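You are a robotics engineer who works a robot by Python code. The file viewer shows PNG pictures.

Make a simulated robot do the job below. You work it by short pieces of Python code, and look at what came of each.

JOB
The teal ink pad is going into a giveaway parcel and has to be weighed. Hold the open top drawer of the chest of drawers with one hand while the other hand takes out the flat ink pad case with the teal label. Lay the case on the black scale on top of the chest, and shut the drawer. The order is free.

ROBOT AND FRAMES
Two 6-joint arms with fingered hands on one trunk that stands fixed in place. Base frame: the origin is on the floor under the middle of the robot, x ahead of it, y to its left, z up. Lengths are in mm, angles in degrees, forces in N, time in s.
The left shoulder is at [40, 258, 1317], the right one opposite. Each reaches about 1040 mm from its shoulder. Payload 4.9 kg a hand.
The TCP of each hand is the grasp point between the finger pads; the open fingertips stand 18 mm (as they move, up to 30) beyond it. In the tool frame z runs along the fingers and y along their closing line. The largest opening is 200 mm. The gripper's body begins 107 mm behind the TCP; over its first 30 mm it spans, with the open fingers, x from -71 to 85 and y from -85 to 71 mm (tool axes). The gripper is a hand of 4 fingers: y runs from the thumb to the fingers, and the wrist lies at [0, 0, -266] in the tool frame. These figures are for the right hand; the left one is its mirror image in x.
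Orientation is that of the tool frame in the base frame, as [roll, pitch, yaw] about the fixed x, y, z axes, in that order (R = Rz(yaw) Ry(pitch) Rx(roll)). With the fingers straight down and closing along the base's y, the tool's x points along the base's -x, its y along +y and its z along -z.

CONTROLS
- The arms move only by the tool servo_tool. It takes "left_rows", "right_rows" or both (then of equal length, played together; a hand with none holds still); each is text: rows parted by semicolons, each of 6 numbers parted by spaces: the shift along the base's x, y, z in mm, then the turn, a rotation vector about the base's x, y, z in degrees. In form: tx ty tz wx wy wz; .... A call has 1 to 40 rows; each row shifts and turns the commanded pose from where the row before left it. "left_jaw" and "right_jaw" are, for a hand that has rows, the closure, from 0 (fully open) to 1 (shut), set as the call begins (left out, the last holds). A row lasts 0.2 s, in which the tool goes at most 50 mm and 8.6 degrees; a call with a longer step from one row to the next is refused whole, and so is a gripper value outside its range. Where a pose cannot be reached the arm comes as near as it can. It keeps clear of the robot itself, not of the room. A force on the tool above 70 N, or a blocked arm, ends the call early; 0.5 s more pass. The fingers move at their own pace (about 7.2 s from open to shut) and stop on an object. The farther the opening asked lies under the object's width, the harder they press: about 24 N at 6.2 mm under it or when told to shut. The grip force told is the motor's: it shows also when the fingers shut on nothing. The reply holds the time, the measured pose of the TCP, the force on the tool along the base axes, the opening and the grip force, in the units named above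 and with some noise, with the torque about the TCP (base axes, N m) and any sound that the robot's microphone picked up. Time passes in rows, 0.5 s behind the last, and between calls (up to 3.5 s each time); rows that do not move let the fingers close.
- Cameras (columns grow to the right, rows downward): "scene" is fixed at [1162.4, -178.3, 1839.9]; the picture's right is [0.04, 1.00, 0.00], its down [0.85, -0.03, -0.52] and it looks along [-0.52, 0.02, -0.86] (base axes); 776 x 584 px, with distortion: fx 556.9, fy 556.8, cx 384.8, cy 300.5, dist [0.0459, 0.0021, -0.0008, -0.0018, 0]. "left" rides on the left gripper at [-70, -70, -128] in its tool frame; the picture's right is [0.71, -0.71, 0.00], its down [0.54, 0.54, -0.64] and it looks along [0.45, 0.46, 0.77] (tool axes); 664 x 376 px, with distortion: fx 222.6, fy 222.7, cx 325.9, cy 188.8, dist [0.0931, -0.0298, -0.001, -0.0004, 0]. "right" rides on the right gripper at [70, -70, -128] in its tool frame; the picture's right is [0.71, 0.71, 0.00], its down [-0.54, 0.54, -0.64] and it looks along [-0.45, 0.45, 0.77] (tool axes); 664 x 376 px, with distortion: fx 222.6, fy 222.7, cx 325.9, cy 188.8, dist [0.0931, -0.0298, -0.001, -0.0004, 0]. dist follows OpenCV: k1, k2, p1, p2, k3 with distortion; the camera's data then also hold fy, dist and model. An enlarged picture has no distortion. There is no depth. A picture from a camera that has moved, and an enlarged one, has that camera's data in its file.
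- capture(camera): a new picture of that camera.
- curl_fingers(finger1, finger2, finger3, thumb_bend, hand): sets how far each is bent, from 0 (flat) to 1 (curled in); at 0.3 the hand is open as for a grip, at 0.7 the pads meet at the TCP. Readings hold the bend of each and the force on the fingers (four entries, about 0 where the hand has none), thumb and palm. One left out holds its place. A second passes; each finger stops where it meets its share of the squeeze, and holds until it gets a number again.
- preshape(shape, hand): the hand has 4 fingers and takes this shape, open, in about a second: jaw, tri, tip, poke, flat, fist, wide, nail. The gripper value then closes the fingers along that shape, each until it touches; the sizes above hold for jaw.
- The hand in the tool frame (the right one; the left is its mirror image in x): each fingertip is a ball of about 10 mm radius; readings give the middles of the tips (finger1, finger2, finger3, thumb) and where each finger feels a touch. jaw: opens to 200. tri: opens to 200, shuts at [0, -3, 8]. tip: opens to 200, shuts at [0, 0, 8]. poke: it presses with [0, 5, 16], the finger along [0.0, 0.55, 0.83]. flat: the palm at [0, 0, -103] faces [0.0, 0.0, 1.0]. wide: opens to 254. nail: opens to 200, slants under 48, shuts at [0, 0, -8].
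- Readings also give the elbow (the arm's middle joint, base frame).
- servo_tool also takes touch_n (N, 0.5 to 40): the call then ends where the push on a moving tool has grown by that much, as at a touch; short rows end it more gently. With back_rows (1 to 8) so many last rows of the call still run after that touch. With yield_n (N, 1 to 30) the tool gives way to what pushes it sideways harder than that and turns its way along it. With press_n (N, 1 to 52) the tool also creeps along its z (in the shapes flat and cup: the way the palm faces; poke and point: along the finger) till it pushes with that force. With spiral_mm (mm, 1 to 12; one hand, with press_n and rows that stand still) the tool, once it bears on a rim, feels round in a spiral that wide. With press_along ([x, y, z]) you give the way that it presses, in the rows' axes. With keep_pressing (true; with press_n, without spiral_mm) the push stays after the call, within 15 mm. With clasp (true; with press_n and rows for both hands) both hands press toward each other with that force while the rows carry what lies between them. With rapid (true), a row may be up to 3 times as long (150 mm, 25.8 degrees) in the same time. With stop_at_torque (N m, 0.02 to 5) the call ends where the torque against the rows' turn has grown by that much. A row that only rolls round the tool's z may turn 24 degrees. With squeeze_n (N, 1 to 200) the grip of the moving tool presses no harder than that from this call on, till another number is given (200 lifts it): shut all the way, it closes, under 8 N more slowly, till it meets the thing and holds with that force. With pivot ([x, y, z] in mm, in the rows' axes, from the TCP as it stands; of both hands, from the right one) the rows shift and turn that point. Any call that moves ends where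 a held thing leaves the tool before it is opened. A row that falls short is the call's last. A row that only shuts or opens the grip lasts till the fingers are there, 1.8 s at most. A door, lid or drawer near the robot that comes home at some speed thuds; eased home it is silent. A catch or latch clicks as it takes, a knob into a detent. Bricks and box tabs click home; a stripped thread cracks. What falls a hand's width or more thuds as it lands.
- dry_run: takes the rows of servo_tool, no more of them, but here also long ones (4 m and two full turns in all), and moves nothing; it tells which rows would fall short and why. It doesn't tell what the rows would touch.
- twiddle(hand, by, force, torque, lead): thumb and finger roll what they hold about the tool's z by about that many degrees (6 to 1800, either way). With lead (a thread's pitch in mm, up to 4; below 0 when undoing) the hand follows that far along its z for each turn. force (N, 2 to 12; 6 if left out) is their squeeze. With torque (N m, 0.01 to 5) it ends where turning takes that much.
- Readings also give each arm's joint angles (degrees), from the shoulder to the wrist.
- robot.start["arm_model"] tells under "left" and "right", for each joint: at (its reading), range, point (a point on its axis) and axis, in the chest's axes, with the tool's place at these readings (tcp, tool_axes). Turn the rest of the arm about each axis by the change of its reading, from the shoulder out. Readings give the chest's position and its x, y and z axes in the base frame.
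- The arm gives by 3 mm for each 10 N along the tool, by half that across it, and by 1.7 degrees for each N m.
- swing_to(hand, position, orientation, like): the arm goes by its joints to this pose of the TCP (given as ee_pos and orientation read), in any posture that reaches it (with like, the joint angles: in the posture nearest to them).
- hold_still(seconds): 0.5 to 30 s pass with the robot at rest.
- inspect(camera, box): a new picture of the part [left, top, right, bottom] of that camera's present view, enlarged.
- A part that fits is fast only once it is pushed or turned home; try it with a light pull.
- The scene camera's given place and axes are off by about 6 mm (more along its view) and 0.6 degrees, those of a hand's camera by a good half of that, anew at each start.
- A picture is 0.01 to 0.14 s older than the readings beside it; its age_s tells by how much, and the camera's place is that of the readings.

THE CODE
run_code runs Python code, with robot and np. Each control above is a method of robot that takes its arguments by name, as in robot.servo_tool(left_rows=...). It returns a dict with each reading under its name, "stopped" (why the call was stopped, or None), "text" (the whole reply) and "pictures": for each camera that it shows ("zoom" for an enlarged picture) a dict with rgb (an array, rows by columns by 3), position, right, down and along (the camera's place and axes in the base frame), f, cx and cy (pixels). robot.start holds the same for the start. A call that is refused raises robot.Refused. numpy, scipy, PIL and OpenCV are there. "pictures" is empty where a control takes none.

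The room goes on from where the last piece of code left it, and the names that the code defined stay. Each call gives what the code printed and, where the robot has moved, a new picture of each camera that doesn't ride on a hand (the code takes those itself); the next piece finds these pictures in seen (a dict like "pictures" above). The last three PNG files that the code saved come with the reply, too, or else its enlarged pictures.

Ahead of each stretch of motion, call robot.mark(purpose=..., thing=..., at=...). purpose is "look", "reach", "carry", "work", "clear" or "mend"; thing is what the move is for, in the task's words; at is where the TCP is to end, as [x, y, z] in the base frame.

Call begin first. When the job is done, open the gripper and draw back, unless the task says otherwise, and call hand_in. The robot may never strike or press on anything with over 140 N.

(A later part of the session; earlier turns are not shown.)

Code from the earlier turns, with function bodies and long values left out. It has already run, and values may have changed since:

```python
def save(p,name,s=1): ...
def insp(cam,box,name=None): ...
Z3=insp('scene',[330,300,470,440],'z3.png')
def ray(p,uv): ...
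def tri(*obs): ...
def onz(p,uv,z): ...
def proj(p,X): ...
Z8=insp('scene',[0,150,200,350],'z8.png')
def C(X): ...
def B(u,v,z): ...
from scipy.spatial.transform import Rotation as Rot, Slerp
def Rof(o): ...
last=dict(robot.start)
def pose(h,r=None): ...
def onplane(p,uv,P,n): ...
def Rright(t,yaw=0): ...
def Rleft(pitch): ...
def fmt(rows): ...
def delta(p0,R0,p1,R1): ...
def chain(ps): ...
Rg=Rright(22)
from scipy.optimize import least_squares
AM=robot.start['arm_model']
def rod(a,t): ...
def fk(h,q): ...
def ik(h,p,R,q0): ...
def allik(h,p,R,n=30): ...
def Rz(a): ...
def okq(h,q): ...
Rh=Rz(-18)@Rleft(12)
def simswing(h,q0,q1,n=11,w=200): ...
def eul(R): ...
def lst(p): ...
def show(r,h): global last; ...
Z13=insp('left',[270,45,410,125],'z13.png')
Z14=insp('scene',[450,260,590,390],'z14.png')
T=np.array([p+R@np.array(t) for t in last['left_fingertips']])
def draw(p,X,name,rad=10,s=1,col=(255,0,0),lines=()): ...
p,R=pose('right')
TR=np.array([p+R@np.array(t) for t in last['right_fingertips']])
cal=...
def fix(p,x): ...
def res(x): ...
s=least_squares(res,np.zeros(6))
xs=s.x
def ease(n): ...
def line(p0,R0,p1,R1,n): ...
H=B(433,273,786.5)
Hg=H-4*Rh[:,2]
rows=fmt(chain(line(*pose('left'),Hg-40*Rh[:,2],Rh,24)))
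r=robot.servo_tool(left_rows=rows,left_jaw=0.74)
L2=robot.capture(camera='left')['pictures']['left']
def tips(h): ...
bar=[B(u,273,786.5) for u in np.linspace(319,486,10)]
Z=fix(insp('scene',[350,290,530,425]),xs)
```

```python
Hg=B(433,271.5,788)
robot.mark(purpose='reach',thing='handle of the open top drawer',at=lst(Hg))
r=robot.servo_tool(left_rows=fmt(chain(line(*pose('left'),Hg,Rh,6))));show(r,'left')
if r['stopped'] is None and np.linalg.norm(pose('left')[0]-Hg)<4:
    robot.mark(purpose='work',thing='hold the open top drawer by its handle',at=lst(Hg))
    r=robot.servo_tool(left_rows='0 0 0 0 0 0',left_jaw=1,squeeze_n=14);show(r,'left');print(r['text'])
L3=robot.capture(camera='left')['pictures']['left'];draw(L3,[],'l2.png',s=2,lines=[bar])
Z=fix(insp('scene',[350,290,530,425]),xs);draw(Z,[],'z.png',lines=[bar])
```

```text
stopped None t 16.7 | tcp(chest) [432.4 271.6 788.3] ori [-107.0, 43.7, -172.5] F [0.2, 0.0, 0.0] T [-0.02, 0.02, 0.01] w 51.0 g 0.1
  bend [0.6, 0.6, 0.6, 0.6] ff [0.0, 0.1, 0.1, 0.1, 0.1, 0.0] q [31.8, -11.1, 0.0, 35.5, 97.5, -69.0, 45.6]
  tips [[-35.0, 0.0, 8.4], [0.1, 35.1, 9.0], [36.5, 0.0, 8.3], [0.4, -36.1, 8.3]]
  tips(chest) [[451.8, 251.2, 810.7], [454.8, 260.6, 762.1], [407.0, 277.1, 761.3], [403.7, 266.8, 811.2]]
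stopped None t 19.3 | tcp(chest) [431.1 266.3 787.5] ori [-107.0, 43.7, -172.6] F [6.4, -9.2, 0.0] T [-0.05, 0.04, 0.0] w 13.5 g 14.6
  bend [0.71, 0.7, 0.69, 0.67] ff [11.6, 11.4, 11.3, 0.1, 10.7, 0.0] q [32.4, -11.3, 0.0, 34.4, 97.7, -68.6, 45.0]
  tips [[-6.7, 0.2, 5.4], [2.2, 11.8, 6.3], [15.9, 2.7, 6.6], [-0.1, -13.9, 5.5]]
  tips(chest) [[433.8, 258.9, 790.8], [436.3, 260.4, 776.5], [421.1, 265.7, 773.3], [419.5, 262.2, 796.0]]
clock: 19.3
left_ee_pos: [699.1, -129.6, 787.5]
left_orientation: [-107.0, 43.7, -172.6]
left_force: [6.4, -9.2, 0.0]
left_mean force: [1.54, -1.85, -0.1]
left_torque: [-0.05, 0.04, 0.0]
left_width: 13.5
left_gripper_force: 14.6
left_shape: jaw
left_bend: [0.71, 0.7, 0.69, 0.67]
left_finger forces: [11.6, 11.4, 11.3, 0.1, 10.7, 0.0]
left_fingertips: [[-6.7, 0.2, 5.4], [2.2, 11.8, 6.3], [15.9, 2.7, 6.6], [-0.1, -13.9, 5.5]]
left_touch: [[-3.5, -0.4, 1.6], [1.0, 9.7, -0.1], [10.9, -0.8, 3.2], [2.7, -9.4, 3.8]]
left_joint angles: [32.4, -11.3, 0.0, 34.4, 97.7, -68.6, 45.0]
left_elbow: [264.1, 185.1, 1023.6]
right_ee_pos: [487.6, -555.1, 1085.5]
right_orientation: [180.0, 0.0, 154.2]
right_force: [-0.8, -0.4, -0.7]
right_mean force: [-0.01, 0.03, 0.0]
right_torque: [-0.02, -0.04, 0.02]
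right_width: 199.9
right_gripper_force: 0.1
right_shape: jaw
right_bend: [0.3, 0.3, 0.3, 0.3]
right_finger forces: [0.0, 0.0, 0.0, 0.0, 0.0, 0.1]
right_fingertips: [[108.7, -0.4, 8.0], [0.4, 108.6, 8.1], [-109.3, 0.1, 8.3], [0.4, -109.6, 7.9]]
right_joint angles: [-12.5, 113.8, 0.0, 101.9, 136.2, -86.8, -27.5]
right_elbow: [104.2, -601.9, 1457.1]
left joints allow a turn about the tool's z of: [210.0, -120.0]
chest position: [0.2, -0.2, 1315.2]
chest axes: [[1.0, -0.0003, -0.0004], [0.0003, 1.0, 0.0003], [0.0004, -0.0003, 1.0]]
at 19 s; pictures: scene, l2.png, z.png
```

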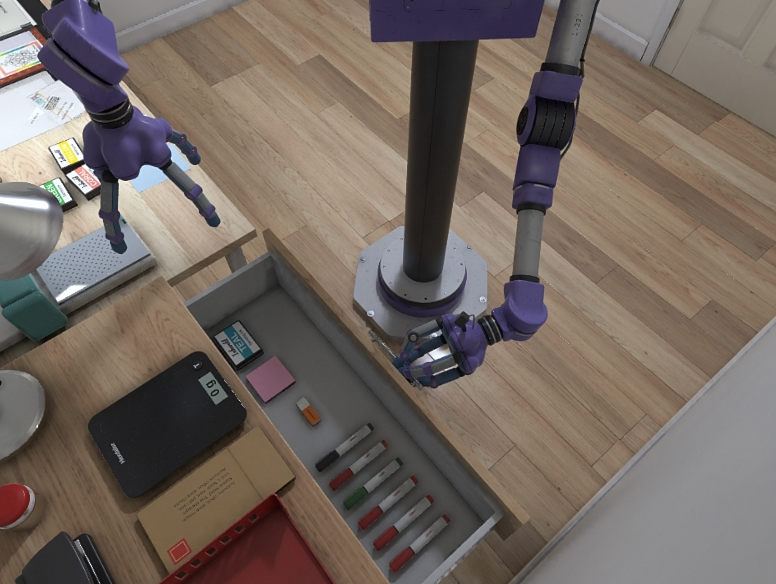

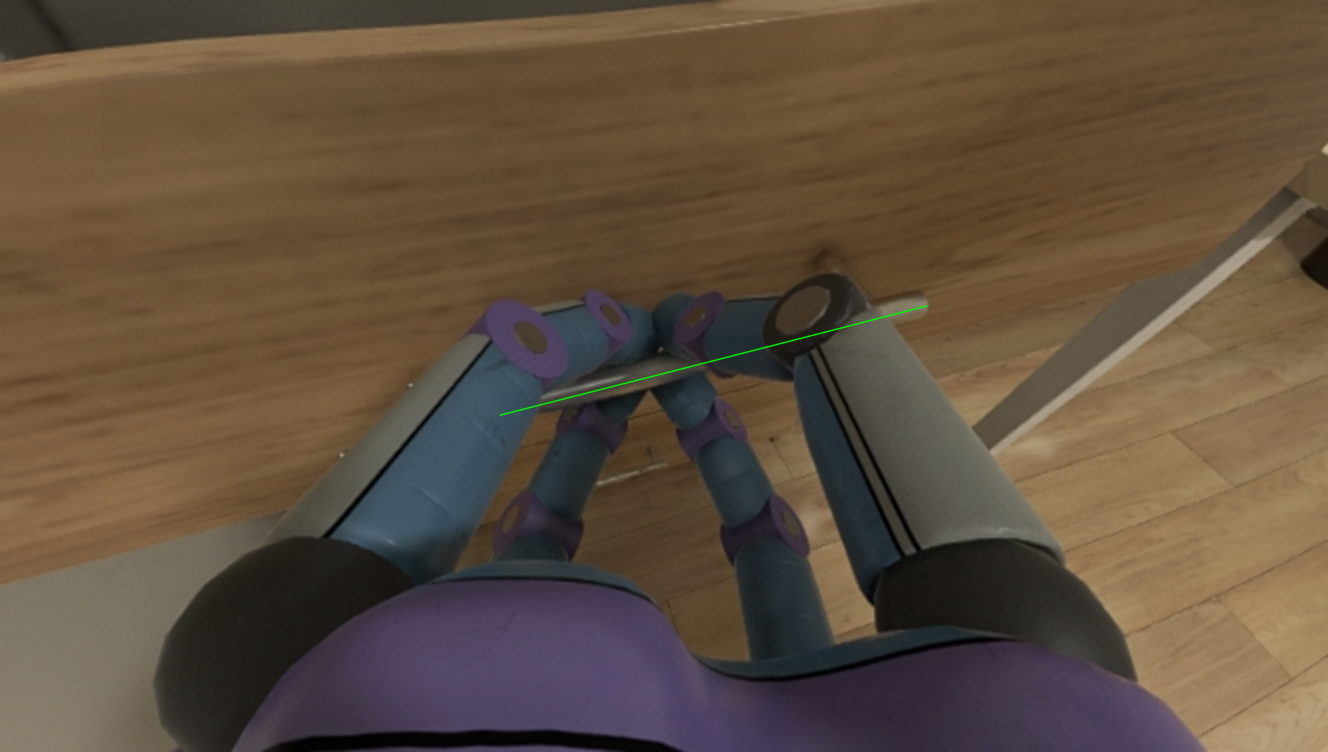

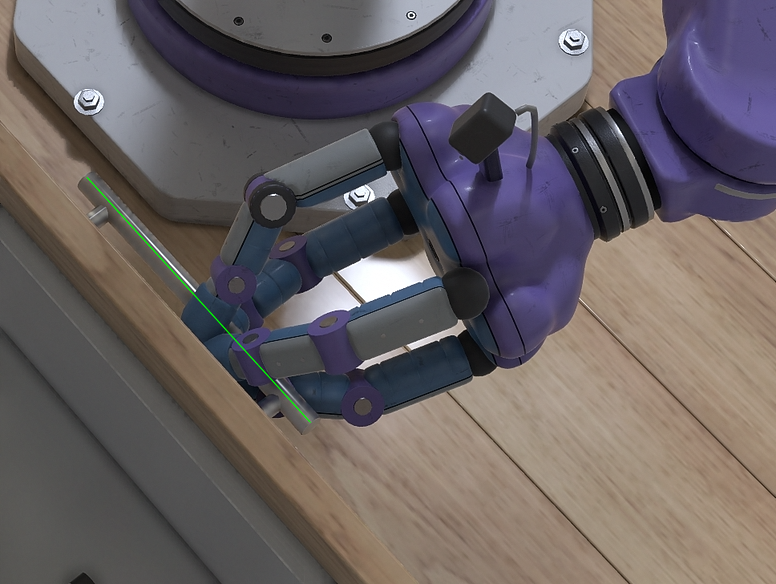

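```python
for P,t in [(B(145,115,990),27),(B(145,110,990),26),(B(145,115,985),25)]:
    q,e=ik('right',P,Rright(t),[14,19,0,114,66,-153,115]);print(q,e,okq('right',q));simswing('right',np.array(AM['right']['at']),q)
```

```text
[  17.    17.8    0.   116.    63.1 -155.9  114.7] 1.1902773604581045e-11 True
   0.0 tcp [   5.   58. 1086.] wrist [   5.   58. 1351.] dev 0 tips [ -93.  -40. 1078.] [ 103.  157. 1078.]
   0.1 tcp [ -15.   58. 1056.] wrist [ -10.   60. 1322.] dev 36 tips [-120.  -47. 1046.] [  90.  163. 1050.]
   0.2 tcp [ -25.   58. 1026.] wrist [ -16.   66. 1292.] dev 66 tips [-134.  -51. 1015.] [  84.  166. 1022.]
   0.3 tcp [-24.  59. 999.] wrist [ -14.   76. 1264.] dev 88 tips [-134.  -51.  984.] [ 86. 168. 998.]
   0.4 tcp [-13.  61. 976.] wrist [  -3.   90. 1240.] dev 101 tips [-121.  -47.  955.] [ 94. 167. 981.]
   0.5 tcp [  6.  64. 959.] wrist [  14.  108. 1220.] dev 106 tips [-95. -37. 933.] [107. 162. 969.]
   0.6 tcp [ 31.  69. 948.] wrist [  36.  129. 1207.] dev 101 tips [-59. -21. 919.] [121. 155. 962.]
   0.7 tcp [ 60.  76. 947.] wrist [  62.  153. 1201.] dev 87 tips [-21.  -4. 916.] [141. 151. 962.]
   0.8 tcp [ 90.  86. 953.] wrist [  90.  178. 1202.] dev 64 tips [ -6.  -7. 912.] [186. 173. 979.]
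   0.9 tcp [119.  98. 968.] wrist [ 118.  206. 1211.] dev 35 tips [ 13.  -2. 918.] [ 226.  192. 1004.]
   1.0 tcp [145. 115. 990.] wrist [ 145.  236. 1227.] dev 0 tips [ 35.  13. 933.] [ 255.  209. 1033.]
[  17.8   19.1    0.   114.8   66.2 -156.8  116.2] 4.252634236640843e-13 True
   0.0 tcp [   5.   58. 1086.] wrist [   5.   58. 1351.] dev 0 tips [ -93.  -40. 1078.] [ 103.  157. 1078.]
   0.1 tcp [ -15.   57. 1057.] wrist [ -10.   59. 1323.] dev 35 tips [-121.  -48. 1047.] [  90.  162. 1052.]
   0.2 tcp [ -25.   57. 1029.] wrist [ -17.   64. 1295.] dev 63 tips [-134.  -52. 1017.] [  84.  166. 1025.]
   0.3 tcp [ -24.   58. 1003.] wrist [ -14.   73. 1268.] dev 85 tips [-135.  -52.  988.] [  85.  167. 1001.]
   0.4 tcp [-15.  60. 980.] wrist [  -5.   87. 1244.] dev 99 tips [-122.  -48.  960.] [ 92. 165. 984.]
   0.5 tcp [  4.  62. 962.] wrist [  12.  103. 1225.] dev 104 tips [-97. -38. 938.] [104. 160. 971.]
   0.6 tcp [ 28.  67. 952.] wrist [  34.  123. 1211.] dev 99 tips [-61. -22. 924.] [117. 152. 964.]
   0.7 tcp [ 57.  73. 949.] wrist [  60.  146. 1205.] dev 86 tips [-25.  -8. 920.] [139. 150. 963.]
   0.8 tcp [ 88.  82. 955.] wrist [  89.  171. 1206.] dev 64 tips [ -9. -12. 916.] [184. 171. 979.]
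   0.9 tcp [118.  94. 969.] wrist [ 117.  198. 1214.] dev 35 tips [ 11.  -7. 920.] [ 224.  189. 1003.]
   1.0 tcp [145. 110. 990.] wrist [ 145.  226. 1229.] dev 0 tips [ 35.   8. 935.] [ 255.  205. 1031.]
[  17.4   18.9    0.   114.8   67.8 -157.8  117.5] 5.992348328885011e-13 True
   0.0 tcp [   5.   58. 1086.] wrist [   5.   58. 1351.] dev 0 tips [ -93.  -40. 1078.] [ 103.  157. 1078.]
   0.1 tcp [ -15.   58. 1057.] wrist [ -10.   59. 1323.] dev 35 tips [-121.  -47. 1047.] [  90.  163. 1051.]
   0.2 tcp [ -25.   59. 1028.] wrist [ -17.   64. 1294.] dev 64 tips [-135.  -50. 1016.] [  83.  168. 1024.]
   0.3 tcp [ -25.   60. 1001.] wrist [ -15.   74. 1267.] dev 86 tips [-135.  -50.  988.] [ 84. 170. 999.]
   0.4 tcp [-15.  63. 978.] wrist [  -5.   87. 1242.] dev 100 tips [-123.  -45.  959.] [ 91. 168. 981.]
   0.5 tcp [  3.  66. 960.] wrist [  12.  104. 1223.] dev 104 tips [-98. -34. 936.] [102. 164. 968.]
   0.6 tcp [ 27.  71. 949.] wrist [  34.  123. 1209.] dev 100 tips [-62. -17. 922.] [116. 156. 961.]
   0.7 tcp [ 56.  78. 946.] wrist [  60.  146. 1203.] dev 86 tips [-27.  -4. 918.] [138. 156. 958.]
   0.8 tcp [ 87.  87. 951.] wrist [  88.  171. 1203.] dev 64 tips [-10.  -7. 913.] [183. 177. 974.]
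   0.9 tcp [117.  99. 964.] wrist [ 117.  198. 1211.] dev 35 tips [ 11.  -2. 917.] [224. 195. 996.]
   1.0 tcp [145. 115. 985.] wrist [ 145.  227. 1226.] dev 0 tips [ 35.  12. 931.] [ 255.  211. 1024.]
at 19 s; pictures: scene
```

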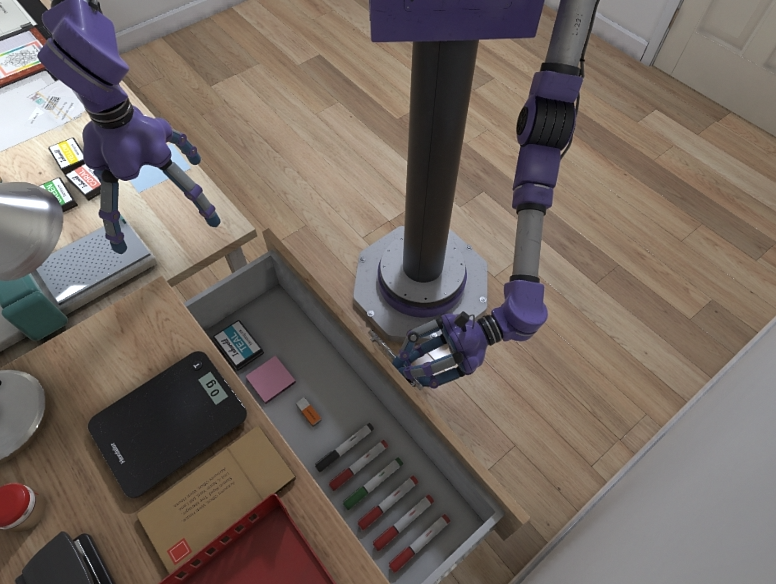

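```python
P=B(145,110,990);q,e=ik('right',P,Rright(26),[14,19,0,114,66,-153,115])
robot.mark(purpose='reach',thing='ink pad case with the teal label',at=lst(B(143,48,752)))
r=robot.swing_to(hand='right',position=lst(P),orientation=eul(Rright(26)),like=lst(q));show(r,'right');show(r,'left')
R1=robot.capture(camera='right')['pictures']['right'];draw(R1,tips('right'),'r1.png',s=2)
```

```text
stopped None t 25.1 | tcp(chest) [132.9 104.5 987.8] ori [156.2, -5.4, 41.4] F [0.5, -0.3, 0.4] T [0.0, -0.01, 0.01] w 199.9 g 0.0
  bend [0.3, 0.3, 0.3, 0.3] ff [0.0, 0.0, 0.0, 0.0, 0.1, 0.0] q [-35.9, 147.9, 0.0, 117.7, 89.8, -34.9, 126.1]
  tips [[108.7, -0.4, 8.0], [0.4, 108.6, 8.1], [-109.3, 0.1, 8.3], [0.4, -109.6, 7.9]]
  tips(chest) [[241.7, 109.2, 990.6], [137.0, 1.9, 1024.1], [25.3, 93.5, 970.0], [131.3, 201.7, 936.6]]
stopped None t 25.1 | tcp(chest) [431.1 266.5 787. ] ori [-107.0, 43.7, -172.6] F [7.1, -7.5, -0.2] T [-0.01, -0.03, -0.04] w 13.4 g 13.7
  bend [0.71, 0.7, 0.69, 0.67] ff [11.7, 10.1, 13.2, 0.0, 13.4, 0.0] q [32.5, -11.3, 0.0, 34.2, 97.7, -68.6, 44.9]
  tips [[-7.1, -0.1, 6.0], [-0.5, 10.6, 6.0], [14.8, 1.9, 5.9], [-0.1, -13.9, 5.5]]
  tips(chest) [[433.6, 258.3, 790.7], [437.2, 259.9, 778.7], [421.4, 266.2, 774.2], [419.5, 262.4, 795.5]]
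at 25 s; pictures: scene, r1.png
```

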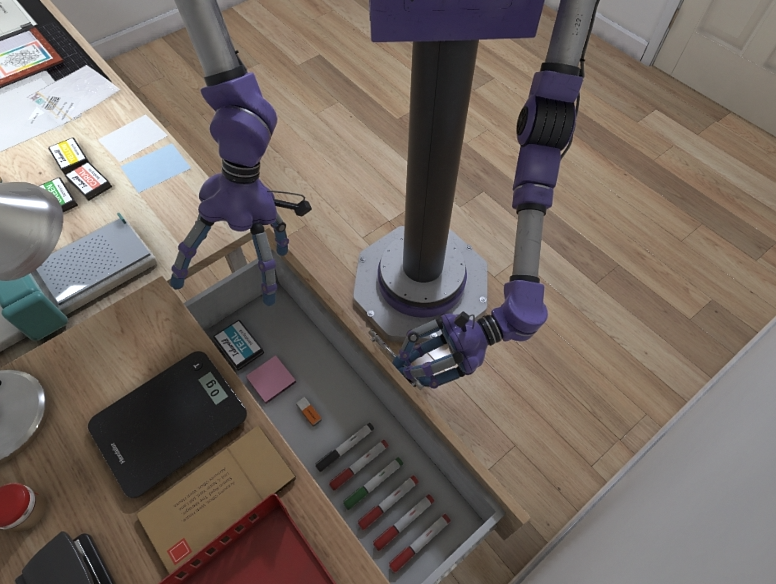

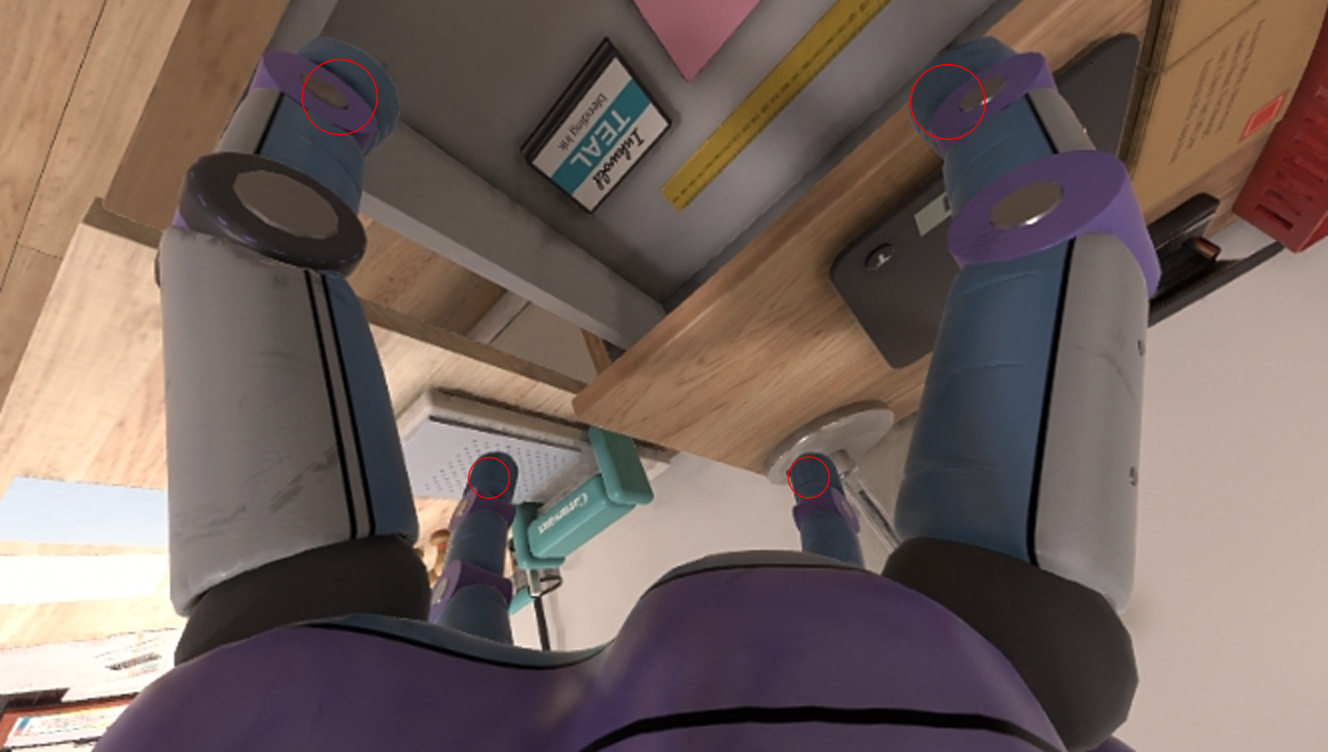

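```python
print(r['text']);print(q,e)
Z15=insp('right',[240,0,400,130],'z15.png')
Z16=insp('scene',[195,300,305,410],'z16.png')
```

```text
clock: 25.1
left_ee_pos: [699.0, -129.5, 787.0]
left_orientation: [-107.0, 43.7, -172.6]
left_force: [7.1, -7.5, -0.2]
left_torque: [-0.01, -0.03, -0.04]
left_width: 13.4
left_gripper_force: 13.7
left_shape: jaw
left_bend: [0.71, 0.7, 0.69, 0.67]
left_finger forces: [11.7, 10.1, 13.2, 0.0, 13.4, 0.0]
left_fingertips: [[-7.1, -0.1, 6.0], [-0.5, 10.6, 6.0], [14.8, 1.9, 5.9], [-0.1, -13.9, 5.5]]
left_touch: [[-4.3, 0.2, 1.5], [-0.9, 10.5, -1.9], [12.3, -2.2, 2.3], [3.2, -9.7, 2.6]]
left_joint angles: [32.5, -11.3, 0.0, 34.2, 97.7, -68.6, 44.9]
left_elbow: [264.9, 185.3, 1027.5]
right_ee_pos: [560.5, -439.3, 987.8]
right_orientation: [156.2, -5.4, 41.4]
right_force: [0.5, -0.3, 0.4]
right_torque: [0.0, -0.01, 0.01]
right_width: 199.9
right_gripper_force: 0.0
right_shape: jaw
right_bend: [0.3, 0.3, 0.3, 0.3]
right_finger forces: [0.0, 0.0, 0.0, 0.0, 0.1, 0.0]
right_fingertips: [[108.7, -0.4, 8.0], [0.4, 108.6, 8.1], [-109.3, 0.1, 8.3], [0.4, -109.6, 7.9]]
right_joint angles: [-35.9, 147.9, 0.0, 117.7, 89.8, -34.9, 126.1]
right_elbow: [251.5, -455.5, 1552.6]
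chest position: [0.2, -0.1, 1315.2]
chest axes: [[1.0, 0.0, -0.0004], [0.0, 1.0, 0.0002], [0.0004, -0.0002, 1.0]]
[  17.8   19.1    0.   114.8   66.2 -156.8  116.2] 4.252634236640843e-13
at 25 s; pictures: z15.png, z16.png
```

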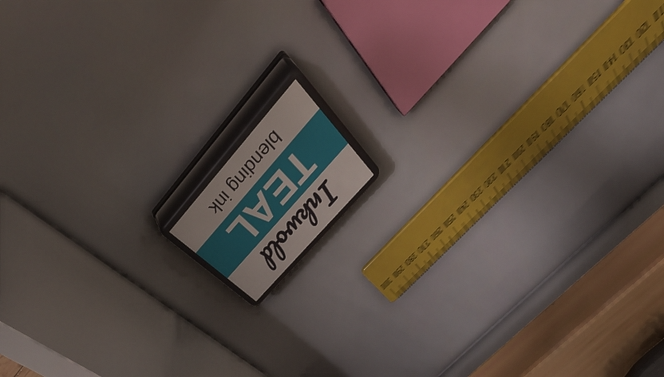

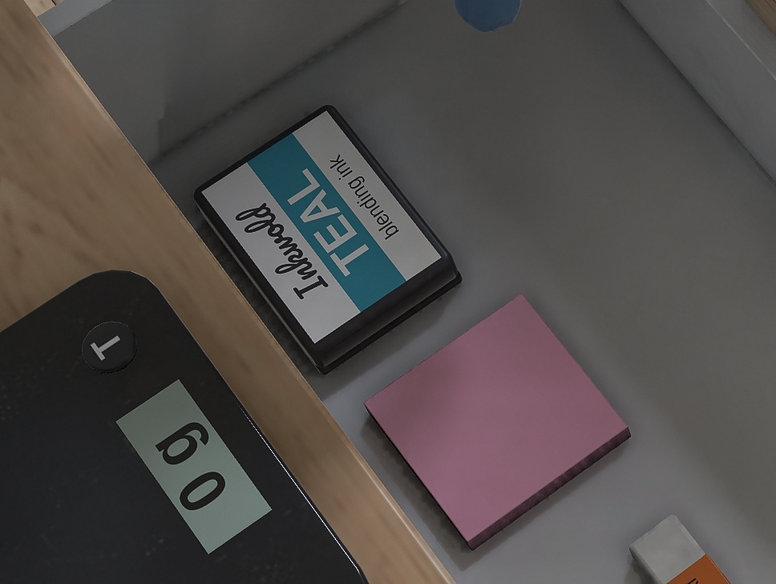

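```python
qn=np.array(last['right_joint angles'])
for P,t in [(B(145,110,990),26),(B(160,130,975),30),(B(170,120,990),35),(B(145,120,950),30),(B(180,120,1010),40)]:
    q,e=ik('right',P,Rright(t),[14,19,0,114,66,-153,115]);qu,eu=ik('right',P,Rright(t),qn)
    print(C(P),t,q,round(e,1),'up-err',round(eu,1),robot.dry_run(right_rows=fmt(chain([pose('right'),(P,Rright(t))])))['text'].split('\n')[0]);simswing('right',qn,q)
```

```text
[145. 110. 990.] 26 [  17.8   19.1    0.   114.8   66.2 -156.8  116.2] 0.0 up-err 35.2 every row is in reach
   0.0 tcp [133. 106. 989.] wrist [ 103.  210. 1231.] dev 0 tips [ 25.   2. 937.] [ 243.  203. 1025.]
   0.1 tcp [  98.   64. 1010.] wrist [  72.  184. 1246.] dev 38 tips [-11. -38. 954.] [ 208.  159. 1053.]
   0.2 tcp [  63.   35. 1021.] wrist [  44.  165. 1252.] dev 60 tips [-46. -65. 961.] [ 173.  126. 1068.]
   0.3 tcp [  33.   16. 1021.] wrist [  22.  152. 1249.] dev 69 tips [-75. -82. 959.] [ 143.  106. 1070.]
   0.4 tcp [  13.    8. 1013.] wrist [   9.  146. 1240.] dev 66 tips [-95. -90. 950.] [ 122.   97. 1063.]
   0.5 tcp [   5.    8. 1000.] wrist [   7.  146. 1228.] dev 56 tips [-103.  -89.  937.] [ 114.   97. 1050.]
   0.6 tcp [ 10.  17. 986.] wrist [  16.  151. 1215.] dev 44 tips [-98. -81. 923.] [ 119.  106. 1034.]
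   0.7 tcp [ 29.  32. 974.] wrist [  36.  162. 1206.] dev 33 tips [-80. -66. 913.] [ 138.  123. 1020.]
   0.8 tcp [ 60.  54. 968.] wrist [  66.  178. 1203.] dev 26 tips [-50. -47. 910.] [ 169.  146. 1012.]
   0.9 tcp [ 99.  80. 973.] wrist [ 104.  199. 1210.] dev 17 tips [-10. -22. 916.] [ 209.  174. 1015.]
   1.0 tcp [145. 110. 990.] wrist [ 145.  226. 1229.] dev 0 tips [ 35.   8. 935.] [ 255.  205. 1031.]
[160. 130. 975.] 30 [  14.7   10.     0.   116.6   43.8 -145.5  102.2] 0.0 up-err 56.0 every row is in reach
   0.0 tcp [133. 106. 989.] wrist [ 103.  210. 1231.] dev 0 tips [ 25.   2. 937.] [ 243.  203. 1025.]
   0.1 tcp [ 101.   65. 1006.] wrist [  69.  184. 1241.] dev 8 tips [ -8. -37. 949.] [ 211.  160. 1049.]
   0.2 tcp [  70.   35. 1013.] wrist [  40.  166. 1242.] dev 15 tips [-38. -65. 951.] [ 181.  126. 1061.]
   0.3 tcp [  46.   14. 1010.] wrist [  17.  156. 1233.] dev 26 tips [-62. -83. 945.] [ 156.  103. 1063.]
   0.4 tcp [  31.    3. 1001.] wrist [   5.  154. 1218.] dev 40 tips [-78. -92. 932.] [ 141.   90. 1056.]
   0.5 tcp [ 26.   2. 986.] wrist [   5.  157. 1201.] dev 55 tips [-83. -92. 916.] [ 136.   87. 1044.]
   0.6 tcp [ 33.  11. 971.] wrist [  18.  167. 1185.] dev 65 tips [-76. -83. 900.] [ 143.   95. 1029.]
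   0.7 tcp [ 53.  28. 959.] wrist [  43.  183. 1174.] dev 67 tips [-57. -66. 889.] [ 163.  112. 1016.]
   0.8 tcp [ 82.  54. 954.] wrist [  77.  204. 1173.] dev 58 tips [-27. -41. 885.] [ 192.  140. 1009.]
   0.9 tcp [119.  88. 958.] wrist [ 117.  231. 1182.] dev 36 tips [ 10.  -9. 892.] [ 229.  177. 1010.]
   1.0 tcp [160. 130. 975.] wrist [ 160.  263. 1205.] dev 0 tips [ 50.  31. 913.] [ 270.  221. 1023.]
[170. 120. 990.] 35 [  15.3    6.5    0.   116.5   30.7 -138.    93.4] 0.0 up-err 64.9 every row is in reach
   0.0 tcp [133. 106. 989.] wrist [ 103.  210. 1231.] dev 0 tips [ 25.   2. 937.] [ 243.  203. 1025.]
   0.1 tcp [ 104.   64. 1007.] wrist [  68.  184. 1241.] dev 35 tips [ -4. -37. 949.] [ 214.  158. 1050.]
   0.2 tcp [  78.   31. 1015.] wrist [  38.  166. 1240.] dev 57 tips [-30. -67. 951.] [ 188.  121. 1065.]
   0.3 tcp [  57.    8. 1014.] wrist [  16.  156. 1231.] dev 70 tips [-51. -87. 945.] [ 167.   94. 1070.]
   0.4 tcp [  44.   -6. 1006.] wrist [   4.  154. 1215.] dev 75 tips [-64. -98. 933.] [ 154.   76. 1067.]
   0.5 tcp [ 41. -11. 995.] wrist [   6.  159. 1197.] dev 76 tips [ -67. -100.  918.] [ 151.   69. 1059.]
   0.6 tcp [ 49.  -5. 982.] wrist [  20.  170. 1180.] dev 73 tips [-59. -93. 904.] [ 159.   73. 1048.]
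   0.7 tcp [ 68.  11. 972.] wrist [  47.  187. 1170.] dev 66 tips [-41. -76. 893.] [ 178.   89. 1038.]
   0.8 tcp [ 96.  38. 968.] wrist [  84.  210. 1169.] dev 54 tips [-13. -51. 890.] [ 206.  116. 1033.]
   0.9 tcp [132.  74. 973.] wrist [ 126.  238. 1182.] dev 33 tips [ 22. -17. 899.] [ 242.  156. 1034.]
   1.0 tcp [170. 120. 990.] wrist [ 170.  272. 1208.] dev 0 tips [ 60.  25. 920.] [ 280.  206. 1047.]
[145. 120. 950.] 30 [  11.4   14.3    0.   116.1   43.5 -139.1  100.7] 0.0 up-err 46.1 every row is in reach
   0.0 tcp [133. 106. 989.] wrist [ 103.  210. 1231.] dev 0 tips [ 25.   2. 937.] [ 243.  203. 1025.]
   0.1 tcp [ 102.   67. 1004.] wrist [  70.  185. 1240.] dev 38 tips [ -6. -35. 948.] [ 212.  161. 1047.]
   0.2 tcp [  73.   37. 1010.] wrist [  41.  167. 1240.] dev 73 tips [-35. -63. 949.] [ 183.  128. 1058.]
   0.3 tcp [  49.   16. 1007.] wrist [  18.  156. 1231.] dev 103 tips [-60. -82. 942.] [ 159.  105. 1059.]
   0.4 tcp [ 32.   4. 997.] wrist [   5.  153. 1215.] dev 126 tips [-76. -91. 929.] [ 143.   91. 1052.]
   0.5 tcp [ 26.   2. 982.] wrist [   3.  156. 1197.] dev 138 tips [-83. -92. 912.] [ 136.   87. 1039.]
   0.6 tcp [ 30.   9. 965.] wrist [  12.  165. 1180.] dev 138 tips [-79. -85. 895.] [ 140.   93. 1023.]
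   0.7 tcp [ 46.  24. 951.] wrist [  34.  179. 1166.] dev 124 tips [-63. -70. 880.] [ 156.  109. 1008.]
   0.8 tcp [ 72.  48. 941.] wrist [  65.  199. 1160.] dev 96 tips [-38. -47. 872.] [182. 134. 996.]
   0.9 tcp [106.  80. 940.] wrist [ 103.  223. 1164.] dev 55 tips [ -4. -17. 874.] [216. 169. 992.]
   1.0 tcp [145. 120. 950.] wrist [ 145.  253. 1180.] dev 0 tips [ 35.  21. 888.] [255. 211. 998.]
[ 180.  120. 1010.] 40 [  15.6    1.2    0.   117.5   17.2 -131.1   84.9] 0.0 up-err 75.8 every row is in reach
   0.0 tcp [133. 106. 989.] wrist [ 103.  210. 1231.] dev 0 tips [ 25.   2. 937.] [ 243.  203. 1025.]
   0.1 tcp [ 107.   64. 1006.] wrist [  67.  184. 1240.] dev 45 tips [ -0. -37. 948.] [ 217.  158. 1050.]
   0.2 tcp [  84.   30. 1014.] wrist [  36.  166. 1237.] dev 77 tips [-22. -67. 949.] [ 194.  119. 1066.]
   0.3 tcp [  67.    6. 1014.] wrist [  14.  158. 1226.] dev 98 tips [-39. -87. 943.] [ 176.   89. 1073.]
   0.4 tcp [  58.  -10. 1009.] wrist [   3.  157. 1208.] dev 108 tips [-48. -98. 931.] [ 167.   69. 1074.]
   0.5 tcp [  58.  -16. 1000.] wrist [   7.  164. 1189.] dev 108 tips [ -48. -100.  918.] [ 167.   58. 1071.]
   0.6 tcp [ 68. -11. 991.] wrist [  24.  178. 1173.] dev 101 tips [-40. -93. 906.] [ 177.   59. 1065.]
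   0.7 tcp [ 86.   5. 984.] wrist [  54.  198. 1164.] dev 87 tips [-22. -76. 899.] [ 196.   74. 1060.]
   0.8 tcp [113.  32. 984.] wrist [  93.  224. 1166.] dev 66 tips [  4. -50. 899.] [ 223.  102. 1058.]
   0.9 tcp [146.  70. 991.] wrist [ 136.  255. 1182.] dev 38 tips [ 36. -14. 909.] [ 256.  144. 1062.]
   1.0 tcp [ 180.  120. 1010.] wrist [ 180.  291. 1214.] dev 0 tips [ 70.  31. 933.] [ 290.  199. 1075.]
at 25 s; pictures: scene
```

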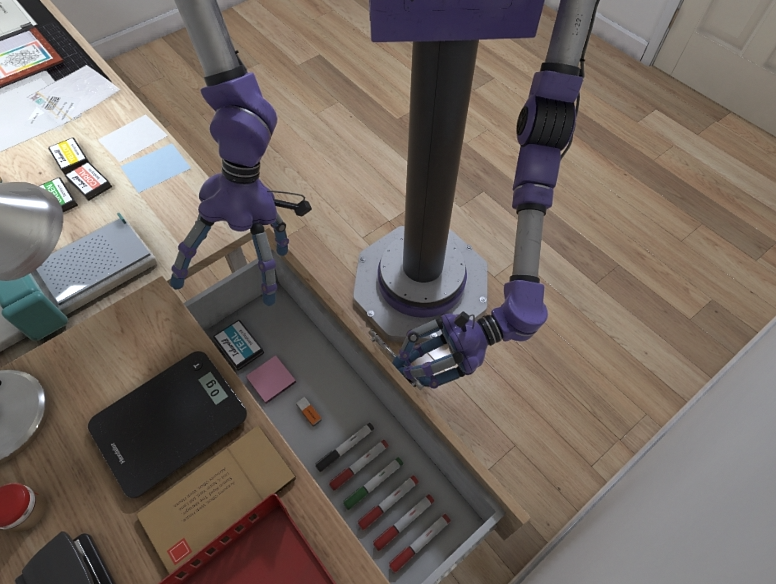

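```python
ps=[pose('right'),(B(141,115,900),Rg),(B(141,54,766),Rg),(B(141,110,960),Rg),(B(283,-130,980),Rg),(B(283,-130,950),Rg)]
print(robot.dry_run(right_rows=fmt(chain(ps)))['text'])
print(robot.dry_run(right_rows='0 0 0 0 0 0')['text']);print(tips('right'))
for dq in ([10,0,0],[0,10,0],[0,30,0],[0,60,0],[0,150,0],[0,0,50],[0,0,100],[0,0,200],[0,0,-50],[0,0,-150]):
    print(dq,robot.dry_run(right_rows=fmt([dq+[0,0,0]]))['text'].split('\n')[0])
rr=robot.capture(camera='scene');print(rr['text'])
```

```text
every row is in reach
right fingertips at the last pose, as now bent (base frame): [[920.0, -466.0, 934.0], [888.0, -606.0, 990.0], [739.0, -586.0, 955.0], [771.0, -445.0, 899.0]]
every row is in reach
right fingertips at the last pose, as now bent (base frame): [[656.0, -364.0, 983.0], [628.0, -508.0, 1031.0], [482.0, -496.0, 983.0], [509.0, -352.0, 935.0]]
[[ 644.1 -369.4  990.6]
 [ 626.1 -518.3 1024.1]
 [ 481.7 -513.4  970. ]
 [ 500.2 -363.   936.6]]
[10, 0, 0] every row is in reach
[0, 10, 0] every row is in reach
[0, 30, 0] every row is in reach
[0, 60, 0] every row is in reach
[0, 150, 0] right hand would fall short: row 1 (row 1: the arm would meet the robot's body; short by 34.0 mm and 0.0 degrees; no clear posture reaches the last pose from here; it does with the tool turned by [28.0, -2.0, 9.0] degrees about the base axes)
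[0, 0, 50] right hand would fall short: row 1 (row 1: joint 5 at its end (1 is at the shoulder); short by 32.0 mm and 0.0 degrees; no clear posture reaches the last pose from here; it does with the tool turned by [14.0, -1.0, 5.0] degrees about the base axes)
[0, 0, 100] right hand would fall short: row 1 (row 1: joint 5 at its end (1 is at the shoulder); short by 82.0 mm and 0.0 degrees; no clear posture reaches the last pose from here; it does with the tool turned by [14.0, -1.0, 5.0] degrees about the base axes)
[0, 0, 200] right hand would fall short: row 1 (row 1: joint 5 at its end (1 is at the shoulder); short by 182.0 mm and 0.0 degrees; no clear posture reaches the last pose from here; it does with the tool turned by [14.0, -1.0, 5.0] degrees about the base axes)
[0, 0, -50] every row is in reach
[0, 0, -150] every row is in reach
taken
at 25 s; pictures: scene
```

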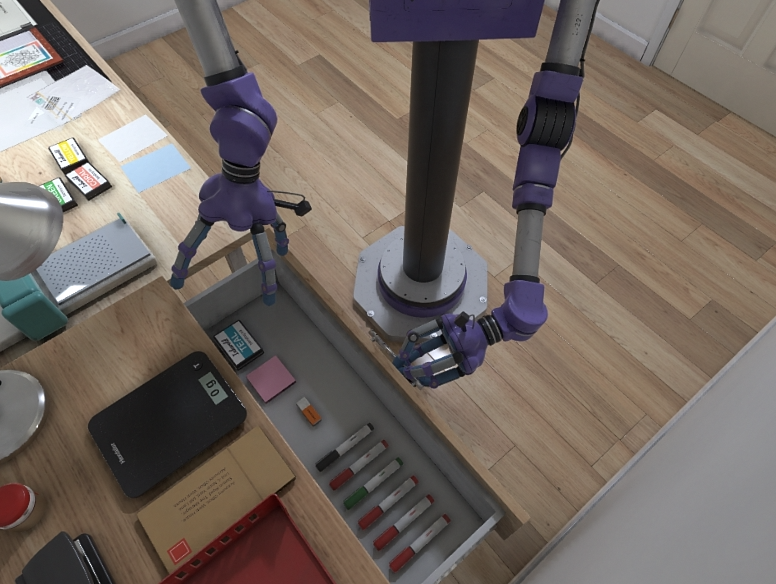

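```python
Pc=B(145,110,990);Rc=Rright(26);W0=Pc-265.3*Rc[:,2]
qp=np.array([17.8,19.1,0,114.8,66.2,-156.8,116.2]);print(fk('right',qp)[2][5],W0)
path=[];qq=qp.copy();qu=qn.copy()
for s in ease(18):
    q2=19.1+(85-19.1)*s;q4=114.8+(119-114.8)*s
    q1=least_squares(lambda x:[fk('right',[x[0],q2,0,q4,0,0,0])[2][5][2]-W0[2]],[qq[0]]).x[0]
    W=fk('right',[q1,q2,0,q4,0,0,0])[2][5]
    if s==0: off=Pc-W
    path.append((W+off,Rc))
    qq,e=ik('right',W+off,Rc,np.r_[q1,q2,0,q4,qq[4:]]);qu,eu=ik('right',W+off,Rc,np.r_[qu[0],min(147,180-q2),qu[2:]])
    print(C(W+off),qq,round(e,1),qu,round(eu,1),fk('right',qu)[2][3].round())
rows=fmt(chain(path));print(robot.dry_run(right_rows=rows)['text'])
```

```text
[ 496.3 -335.3 1228.8] [ 496.1 -335.2 1228.5]
[145. 110. 990.] [  17.8   19.1    0.   114.8   66.2 -156.8  116.2] 0.0 [-35.  147.    0.  118.4  90.5 -38.6 128.3] 35.2 [ 246. -461. 1554.]
[143.2 108.6 990. ] [  17.7   19.7    0.   114.9   66.7 -156.6  116.3] 0.0 [-35.1 147.    0.  118.3  90.7 -38.8 128.2] 33.6 [ 247. -461. 1554.]
[138.1 104.7 990. ] [  17.3   21.3    0.   115.    67.9 -155.9  116.6] 0.0 [-35.3 147.    0.  117.9  91.2 -39.4 127.9] 29.2 [ 248. -461. 1553.]
[130.1  98.9 990. ] [  16.7   23.9    0.   115.1   69.7 -154.6  116.9] 0.0 [-35.6 147.    0.  117.4  92.  -40.2 127.5] 22.4 [ 249. -461. 1552.]
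[119.7  91.8 990. ] [  15.8   27.4    0.   115.4   71.7 -152.5  117.1] 0.0 [-36.  147.    0.  116.7  92.9 -41.3 127. ] 13.7 [ 251. -461. 1550.]
[107.5  84.  990. ] [  14.6   31.5    0.   115.6   73.6 -149.6  117. ] 0.0 [-36.5 147.    0.  116.   93.9 -42.6 126.6] 3.6 [ 253. -461. 1548.]
[ 94.   76.1 990. ] [  13.2   36.2    0.   115.9   75.5 -145.9  116.6] 0.0 [-35.9 143.8   0.  115.9  93.1 -45.1 125.8] 0.0 [ 243. -478. 1541.]
[ 80.   68.6 990. ] [  11.3   41.2    0.   116.3   77.1 -141.5  116. ] 0.0 [-34.4 138.8   0.  116.3  91.5 -48.4 124.7] 0.0 [ 226. -504. 1530.]
[ 66.2  62.1 990. ] [   9.2   46.6    0.   116.6   78.5 -136.4  115.4] 0.0 [-32.6 133.4   0.  116.6  90.1 -52.2 123.4] 0.0 [ 206. -529. 1515.]
[ 53.2  56.6 990. ] [   6.8   52.1    0.   116.9   79.7 -131.   114.7] 0.0 [-30.7 128.    0.  116.9  88.9 -56.3 122. ] 0.0 [ 185. -552. 1497.]
[ 41.7  52.4 990. ] [   4.3   57.5    0.   117.3   80.7 -125.4  114.2] 0.0 [-28.5 122.5   0.  117.3  87.9 -60.7 120.6] 0.0 [ 164. -573. 1477.]
[ 32.   49.5 990. ] [   1.7   62.9    0.   117.6   81.5 -119.8  113.8] 0.0 [-26.2 117.1   0.  117.6  87.1 -65.2 119.4] 0.0 [ 144. -590. 1455.]
[ 24.3  47.7 990. ] [  -1.    68.     0.   118.    82.2 -114.4  113.7] 0.0 [-23.9 112.    0.  118.   86.4 -69.7 118.2] 0.0 [ 127. -604. 1431.]
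[ 18.6  46.8 990. ] [  -3.5   72.6    0.   118.3   82.8 -109.5  113.7] 0.0 [-21.6 107.4   0.  118.3  85.9 -74.  117.4] 0.0 [ 111. -614. 1408.]
[ 14.8  46.6 990. ] [  -5.7   76.8    0.   118.5   83.2 -105.1  113.9] 0.0 [-19.6 103.2   0.  118.5  85.5 -78.  116.7] 0.0 [  99. -621. 1386.]
[ 12.5  46.9 990. ] [  -7.6   80.3    0.   118.7   83.5 -101.5  114.2] 0.0 [-17.8  99.7   0.  118.7  85.1 -81.5 116.2] 0.0 [  90. -626. 1366.]
[ 11.2  47.4 990. ] [ -9.   83.    0.  118.9  83.8 -98.7 114.4] 0.0 [-16.4  97.    0.  118.9  84.9 -84.2 115.9] 0.0 [  84. -629. 1351.]
[ 10.7  47.8 990. ] [-10.   84.8   0.  119.   83.9 -96.9 114.6] 0.0 [-15.5  95.2   0.  119.   84.8 -86.1 115.8] 0.0 [  81. -630. 1341.]
[ 10.5  47.9 990. ] [-10.3  85.4   0.  119.   84.  -96.2 114.7] 0.0 [-15.2  94.6   0.  119.   84.7 -86.7 115.7] 0.0 [  80. -630. 1337.]
every row is in reach
right fingertips at the last pose, as now bent (base frame): [[586.0, -495.0, 983.0], [559.0, -639.0, 1031.0], [413.0, -627.0, 983.0], [440.0, -483.0, 935.0]]
at 25 s; pictures: scene
```

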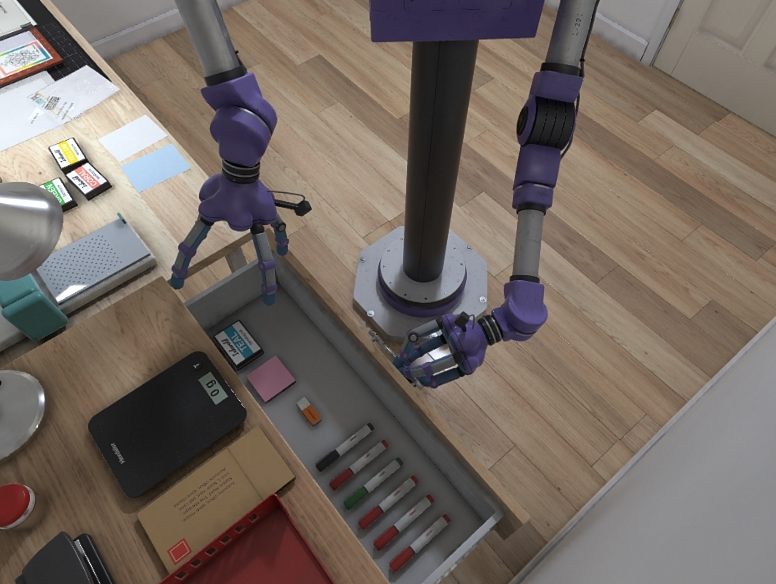

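```python
robot.mark(purpose='mend',thing='right elbow, which stayed up on the way to the ink pad case',at=lst(path[-1][0]))
r=robot.servo_tool(right_rows=rows,right_jaw=0.44);show(r,'right');print(r['right_elbow']);show(r,'left')
Pc=path[-1][0]
R2=robot.capture(camera='right')['pictures']['right'];draw(R2,tips('right'),'r2.png',s=2)
```

```text
stopped None t 28.9 | tcp(chest) [ 10.6  47.8 989.5] ori [153.9, 0.0, 37.3] F [0.5, -0.5, -0.5] T [0.01, -0.01, 0.02] w 110.6 g 0.1
  bend [0.48, 0.48, 0.48, 0.48] ff [0.0, 0.0, 0.0, 0.1, 0.1, 0.1] q [-16.4, 96.8, 0.0, 119.1, 84.8, -84.5, 116.2]
  tips [[64.2, 0.5, 8.0], [0.7, 64.7, 7.9], [-65.8, -0.4, 8.1], [0.5, -65.3, 8.3]]
  tips(chest) [[74.8, 43.7, 982.5], [11.2, -13.8, 1010.9], [-55.2, 44.7, 982.1], [11.2, 102.8, 953.3]]
[82.9, -627.7, 1348.9]
stopped None t 28.9 | tcp(chest) [430.3 267.1 787.1] ori [-107.0, 43.7, -172.6] F [7.5, -9.0, 0.1] T [-0.07, 0.0, -0.01] w 13.5 g 14.0
  bend [0.71, 0.7, 0.69, 0.67] ff [12.2, 9.8, 12.9, 0.0, 13.5, 0.1] q [32.5, -11.3, 0.0, 34.2, 97.7, -68.6, 44.9]
  tips [[-6.1, 0.0, 5.6], [-0.5, 10.6, 6.0], [14.8, 1.9, 5.9], [-0.1, -13.9, 5.5]]
  tips(chest) [[432.4, 259.7, 790.1], [436.4, 260.5, 778.8], [420.6, 266.8, 774.3], [418.7, 263.0, 795.6]]
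at 29 s; pictures: scene, r2.png
```

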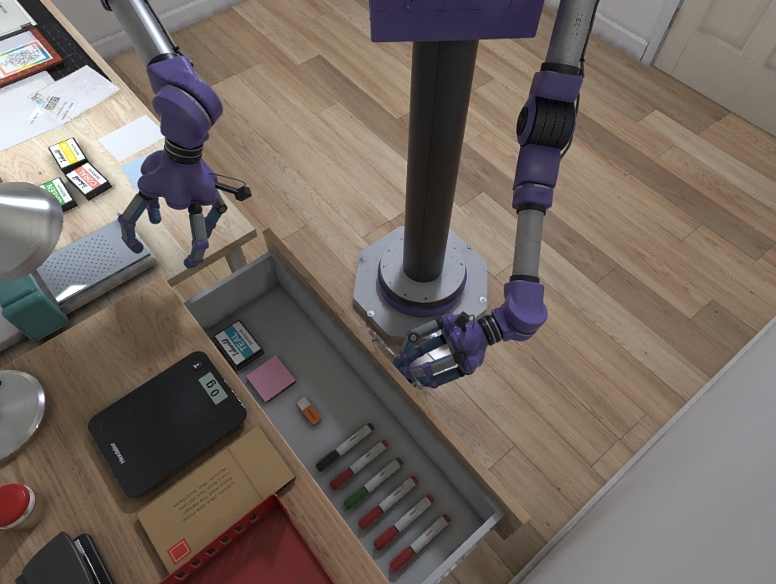

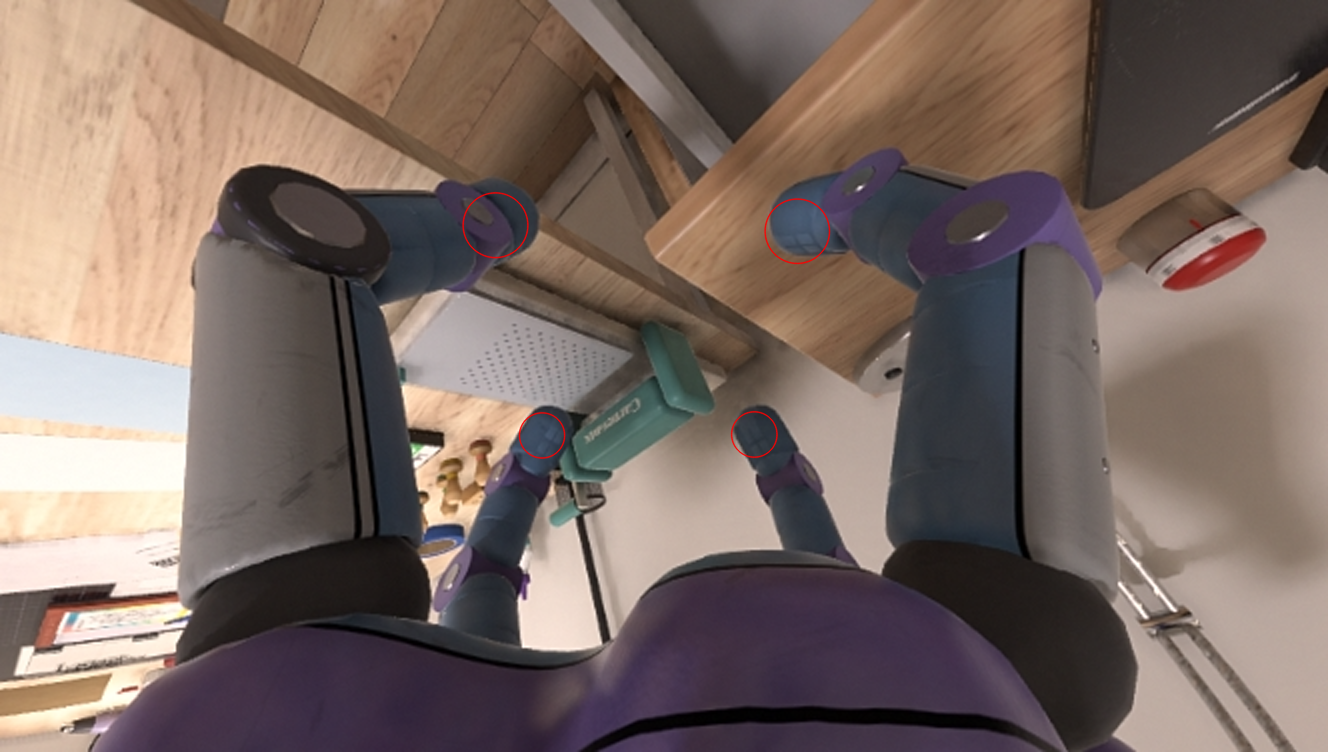

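```python
r=robot.servo_tool(right_rows='0 -0.8 0 0 0 0; 0 -0.7 0 0 0 0');show(r,'right');print(r['right_elbow']);Pc=Pc+[0,-1.5,0]
print(robot.dry_run(right_rows=fmt(chain([(Pc,Rc),(Pc+[0,3,0],Rc),(Pc+[0,15,0],Rc),(B(145,110,990),Rc),(B(141,54,766),Rg)])))['text'])
```

```text
stopped None t 29.7 | tcp(chest) [ 10.4  46.3 989.3] ori [154.1, 0.0, 37.3] F [-0.4, 0.0, -0.4] T [0.01, 0.0, 0.02] w 110.6 g 0.0
  bend [0.48, 0.48, 0.48, 0.48] ff [0.1, 0.1, 0.0, 0.0, 0.0, 0.1] q [-15.2, 94.6, 0.0, 118.9, 84.7, -86.7, 115.7]
  tips [[64.2, 0.5, 8.0], [0.7, 64.7, 7.9], [-65.8, -0.4, 8.1], [0.5, -65.3, 8.3]]
  tips(chest) [[74.6, 42.3, 982.3], [11.0, -15.3, 1010.5], [-55.4, 43.3, 981.8], [11.0, 101.4, 953.3]]
[77.4, -629.3, 1336.0]
every row is in reach
right fingertips at the last pose, as now bent (base frame): [[651.0, -437.0, 759.0], [636.0, -525.0, 783.0], [547.0, -517.0, 759.0], [563.0, -429.0, 733.0]]
at 30 s; pictures: scene
```

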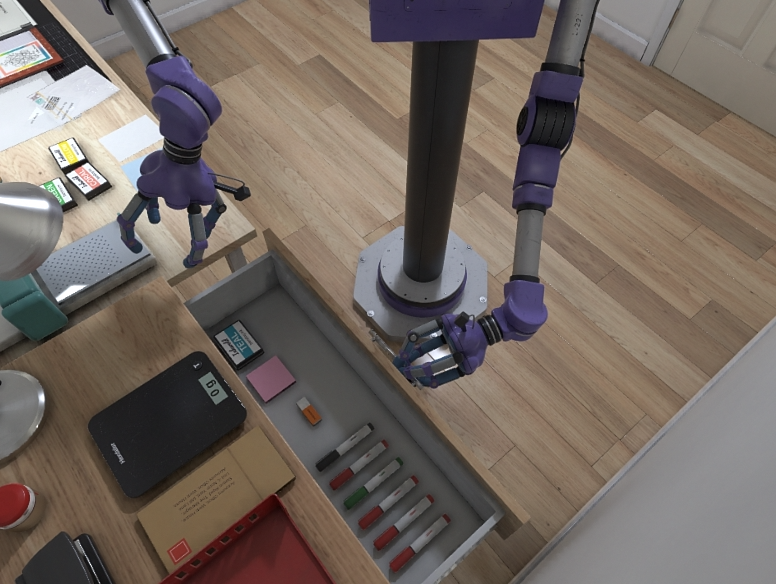

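```python
robot.mark(purpose='reach',thing='ink pad case with the teal label',at=lst(B(143,48,752)))
r=robot.curl_fingers(thumb_bend=1.0,hand='right');show(r,'right');print(r['right_elbow'])
Z=fix(insp('scene',[100,120,270,280]),xs);draw(Z,tips('right'),'z.png')
R2=robot.capture(camera='right')['pictures']['right'];draw(R2,tips('right'),'r2.png',s=2)
```

```text
stopped None t 31.0 | tcp(chest) [ 10.5  46.3 989.5] ori [154.1, 0.1, 37.3] F [0.9, -0.2, 0.0] T [0.01, 0.01, 0.0] w 51.8 g 0.0
  bend [0.48, 0.48, 0.48, 0.66] ff [0.0, 0.0, 0.1, 0.0, 0.1, 0.0] q [-15.3, 94.7, 0.0, 118.9, 84.6, -86.6, 115.7]
  tips [[64.2, 0.5, 8.0], [0.7, 64.7, 7.9], [-65.8, -0.4, 8.1], [-0.1, -3.0, -7.3]]
  tips(chest) [[74.7, 42.3, 982.4], [11.1, -15.3, 1010.7], [-55.3, 43.3, 982.2], [10.4, 52.2, 994.8]]
[78.9, -629.9, 1335.9]
at 31 s; pictures: scene, z.png, r2.png
```

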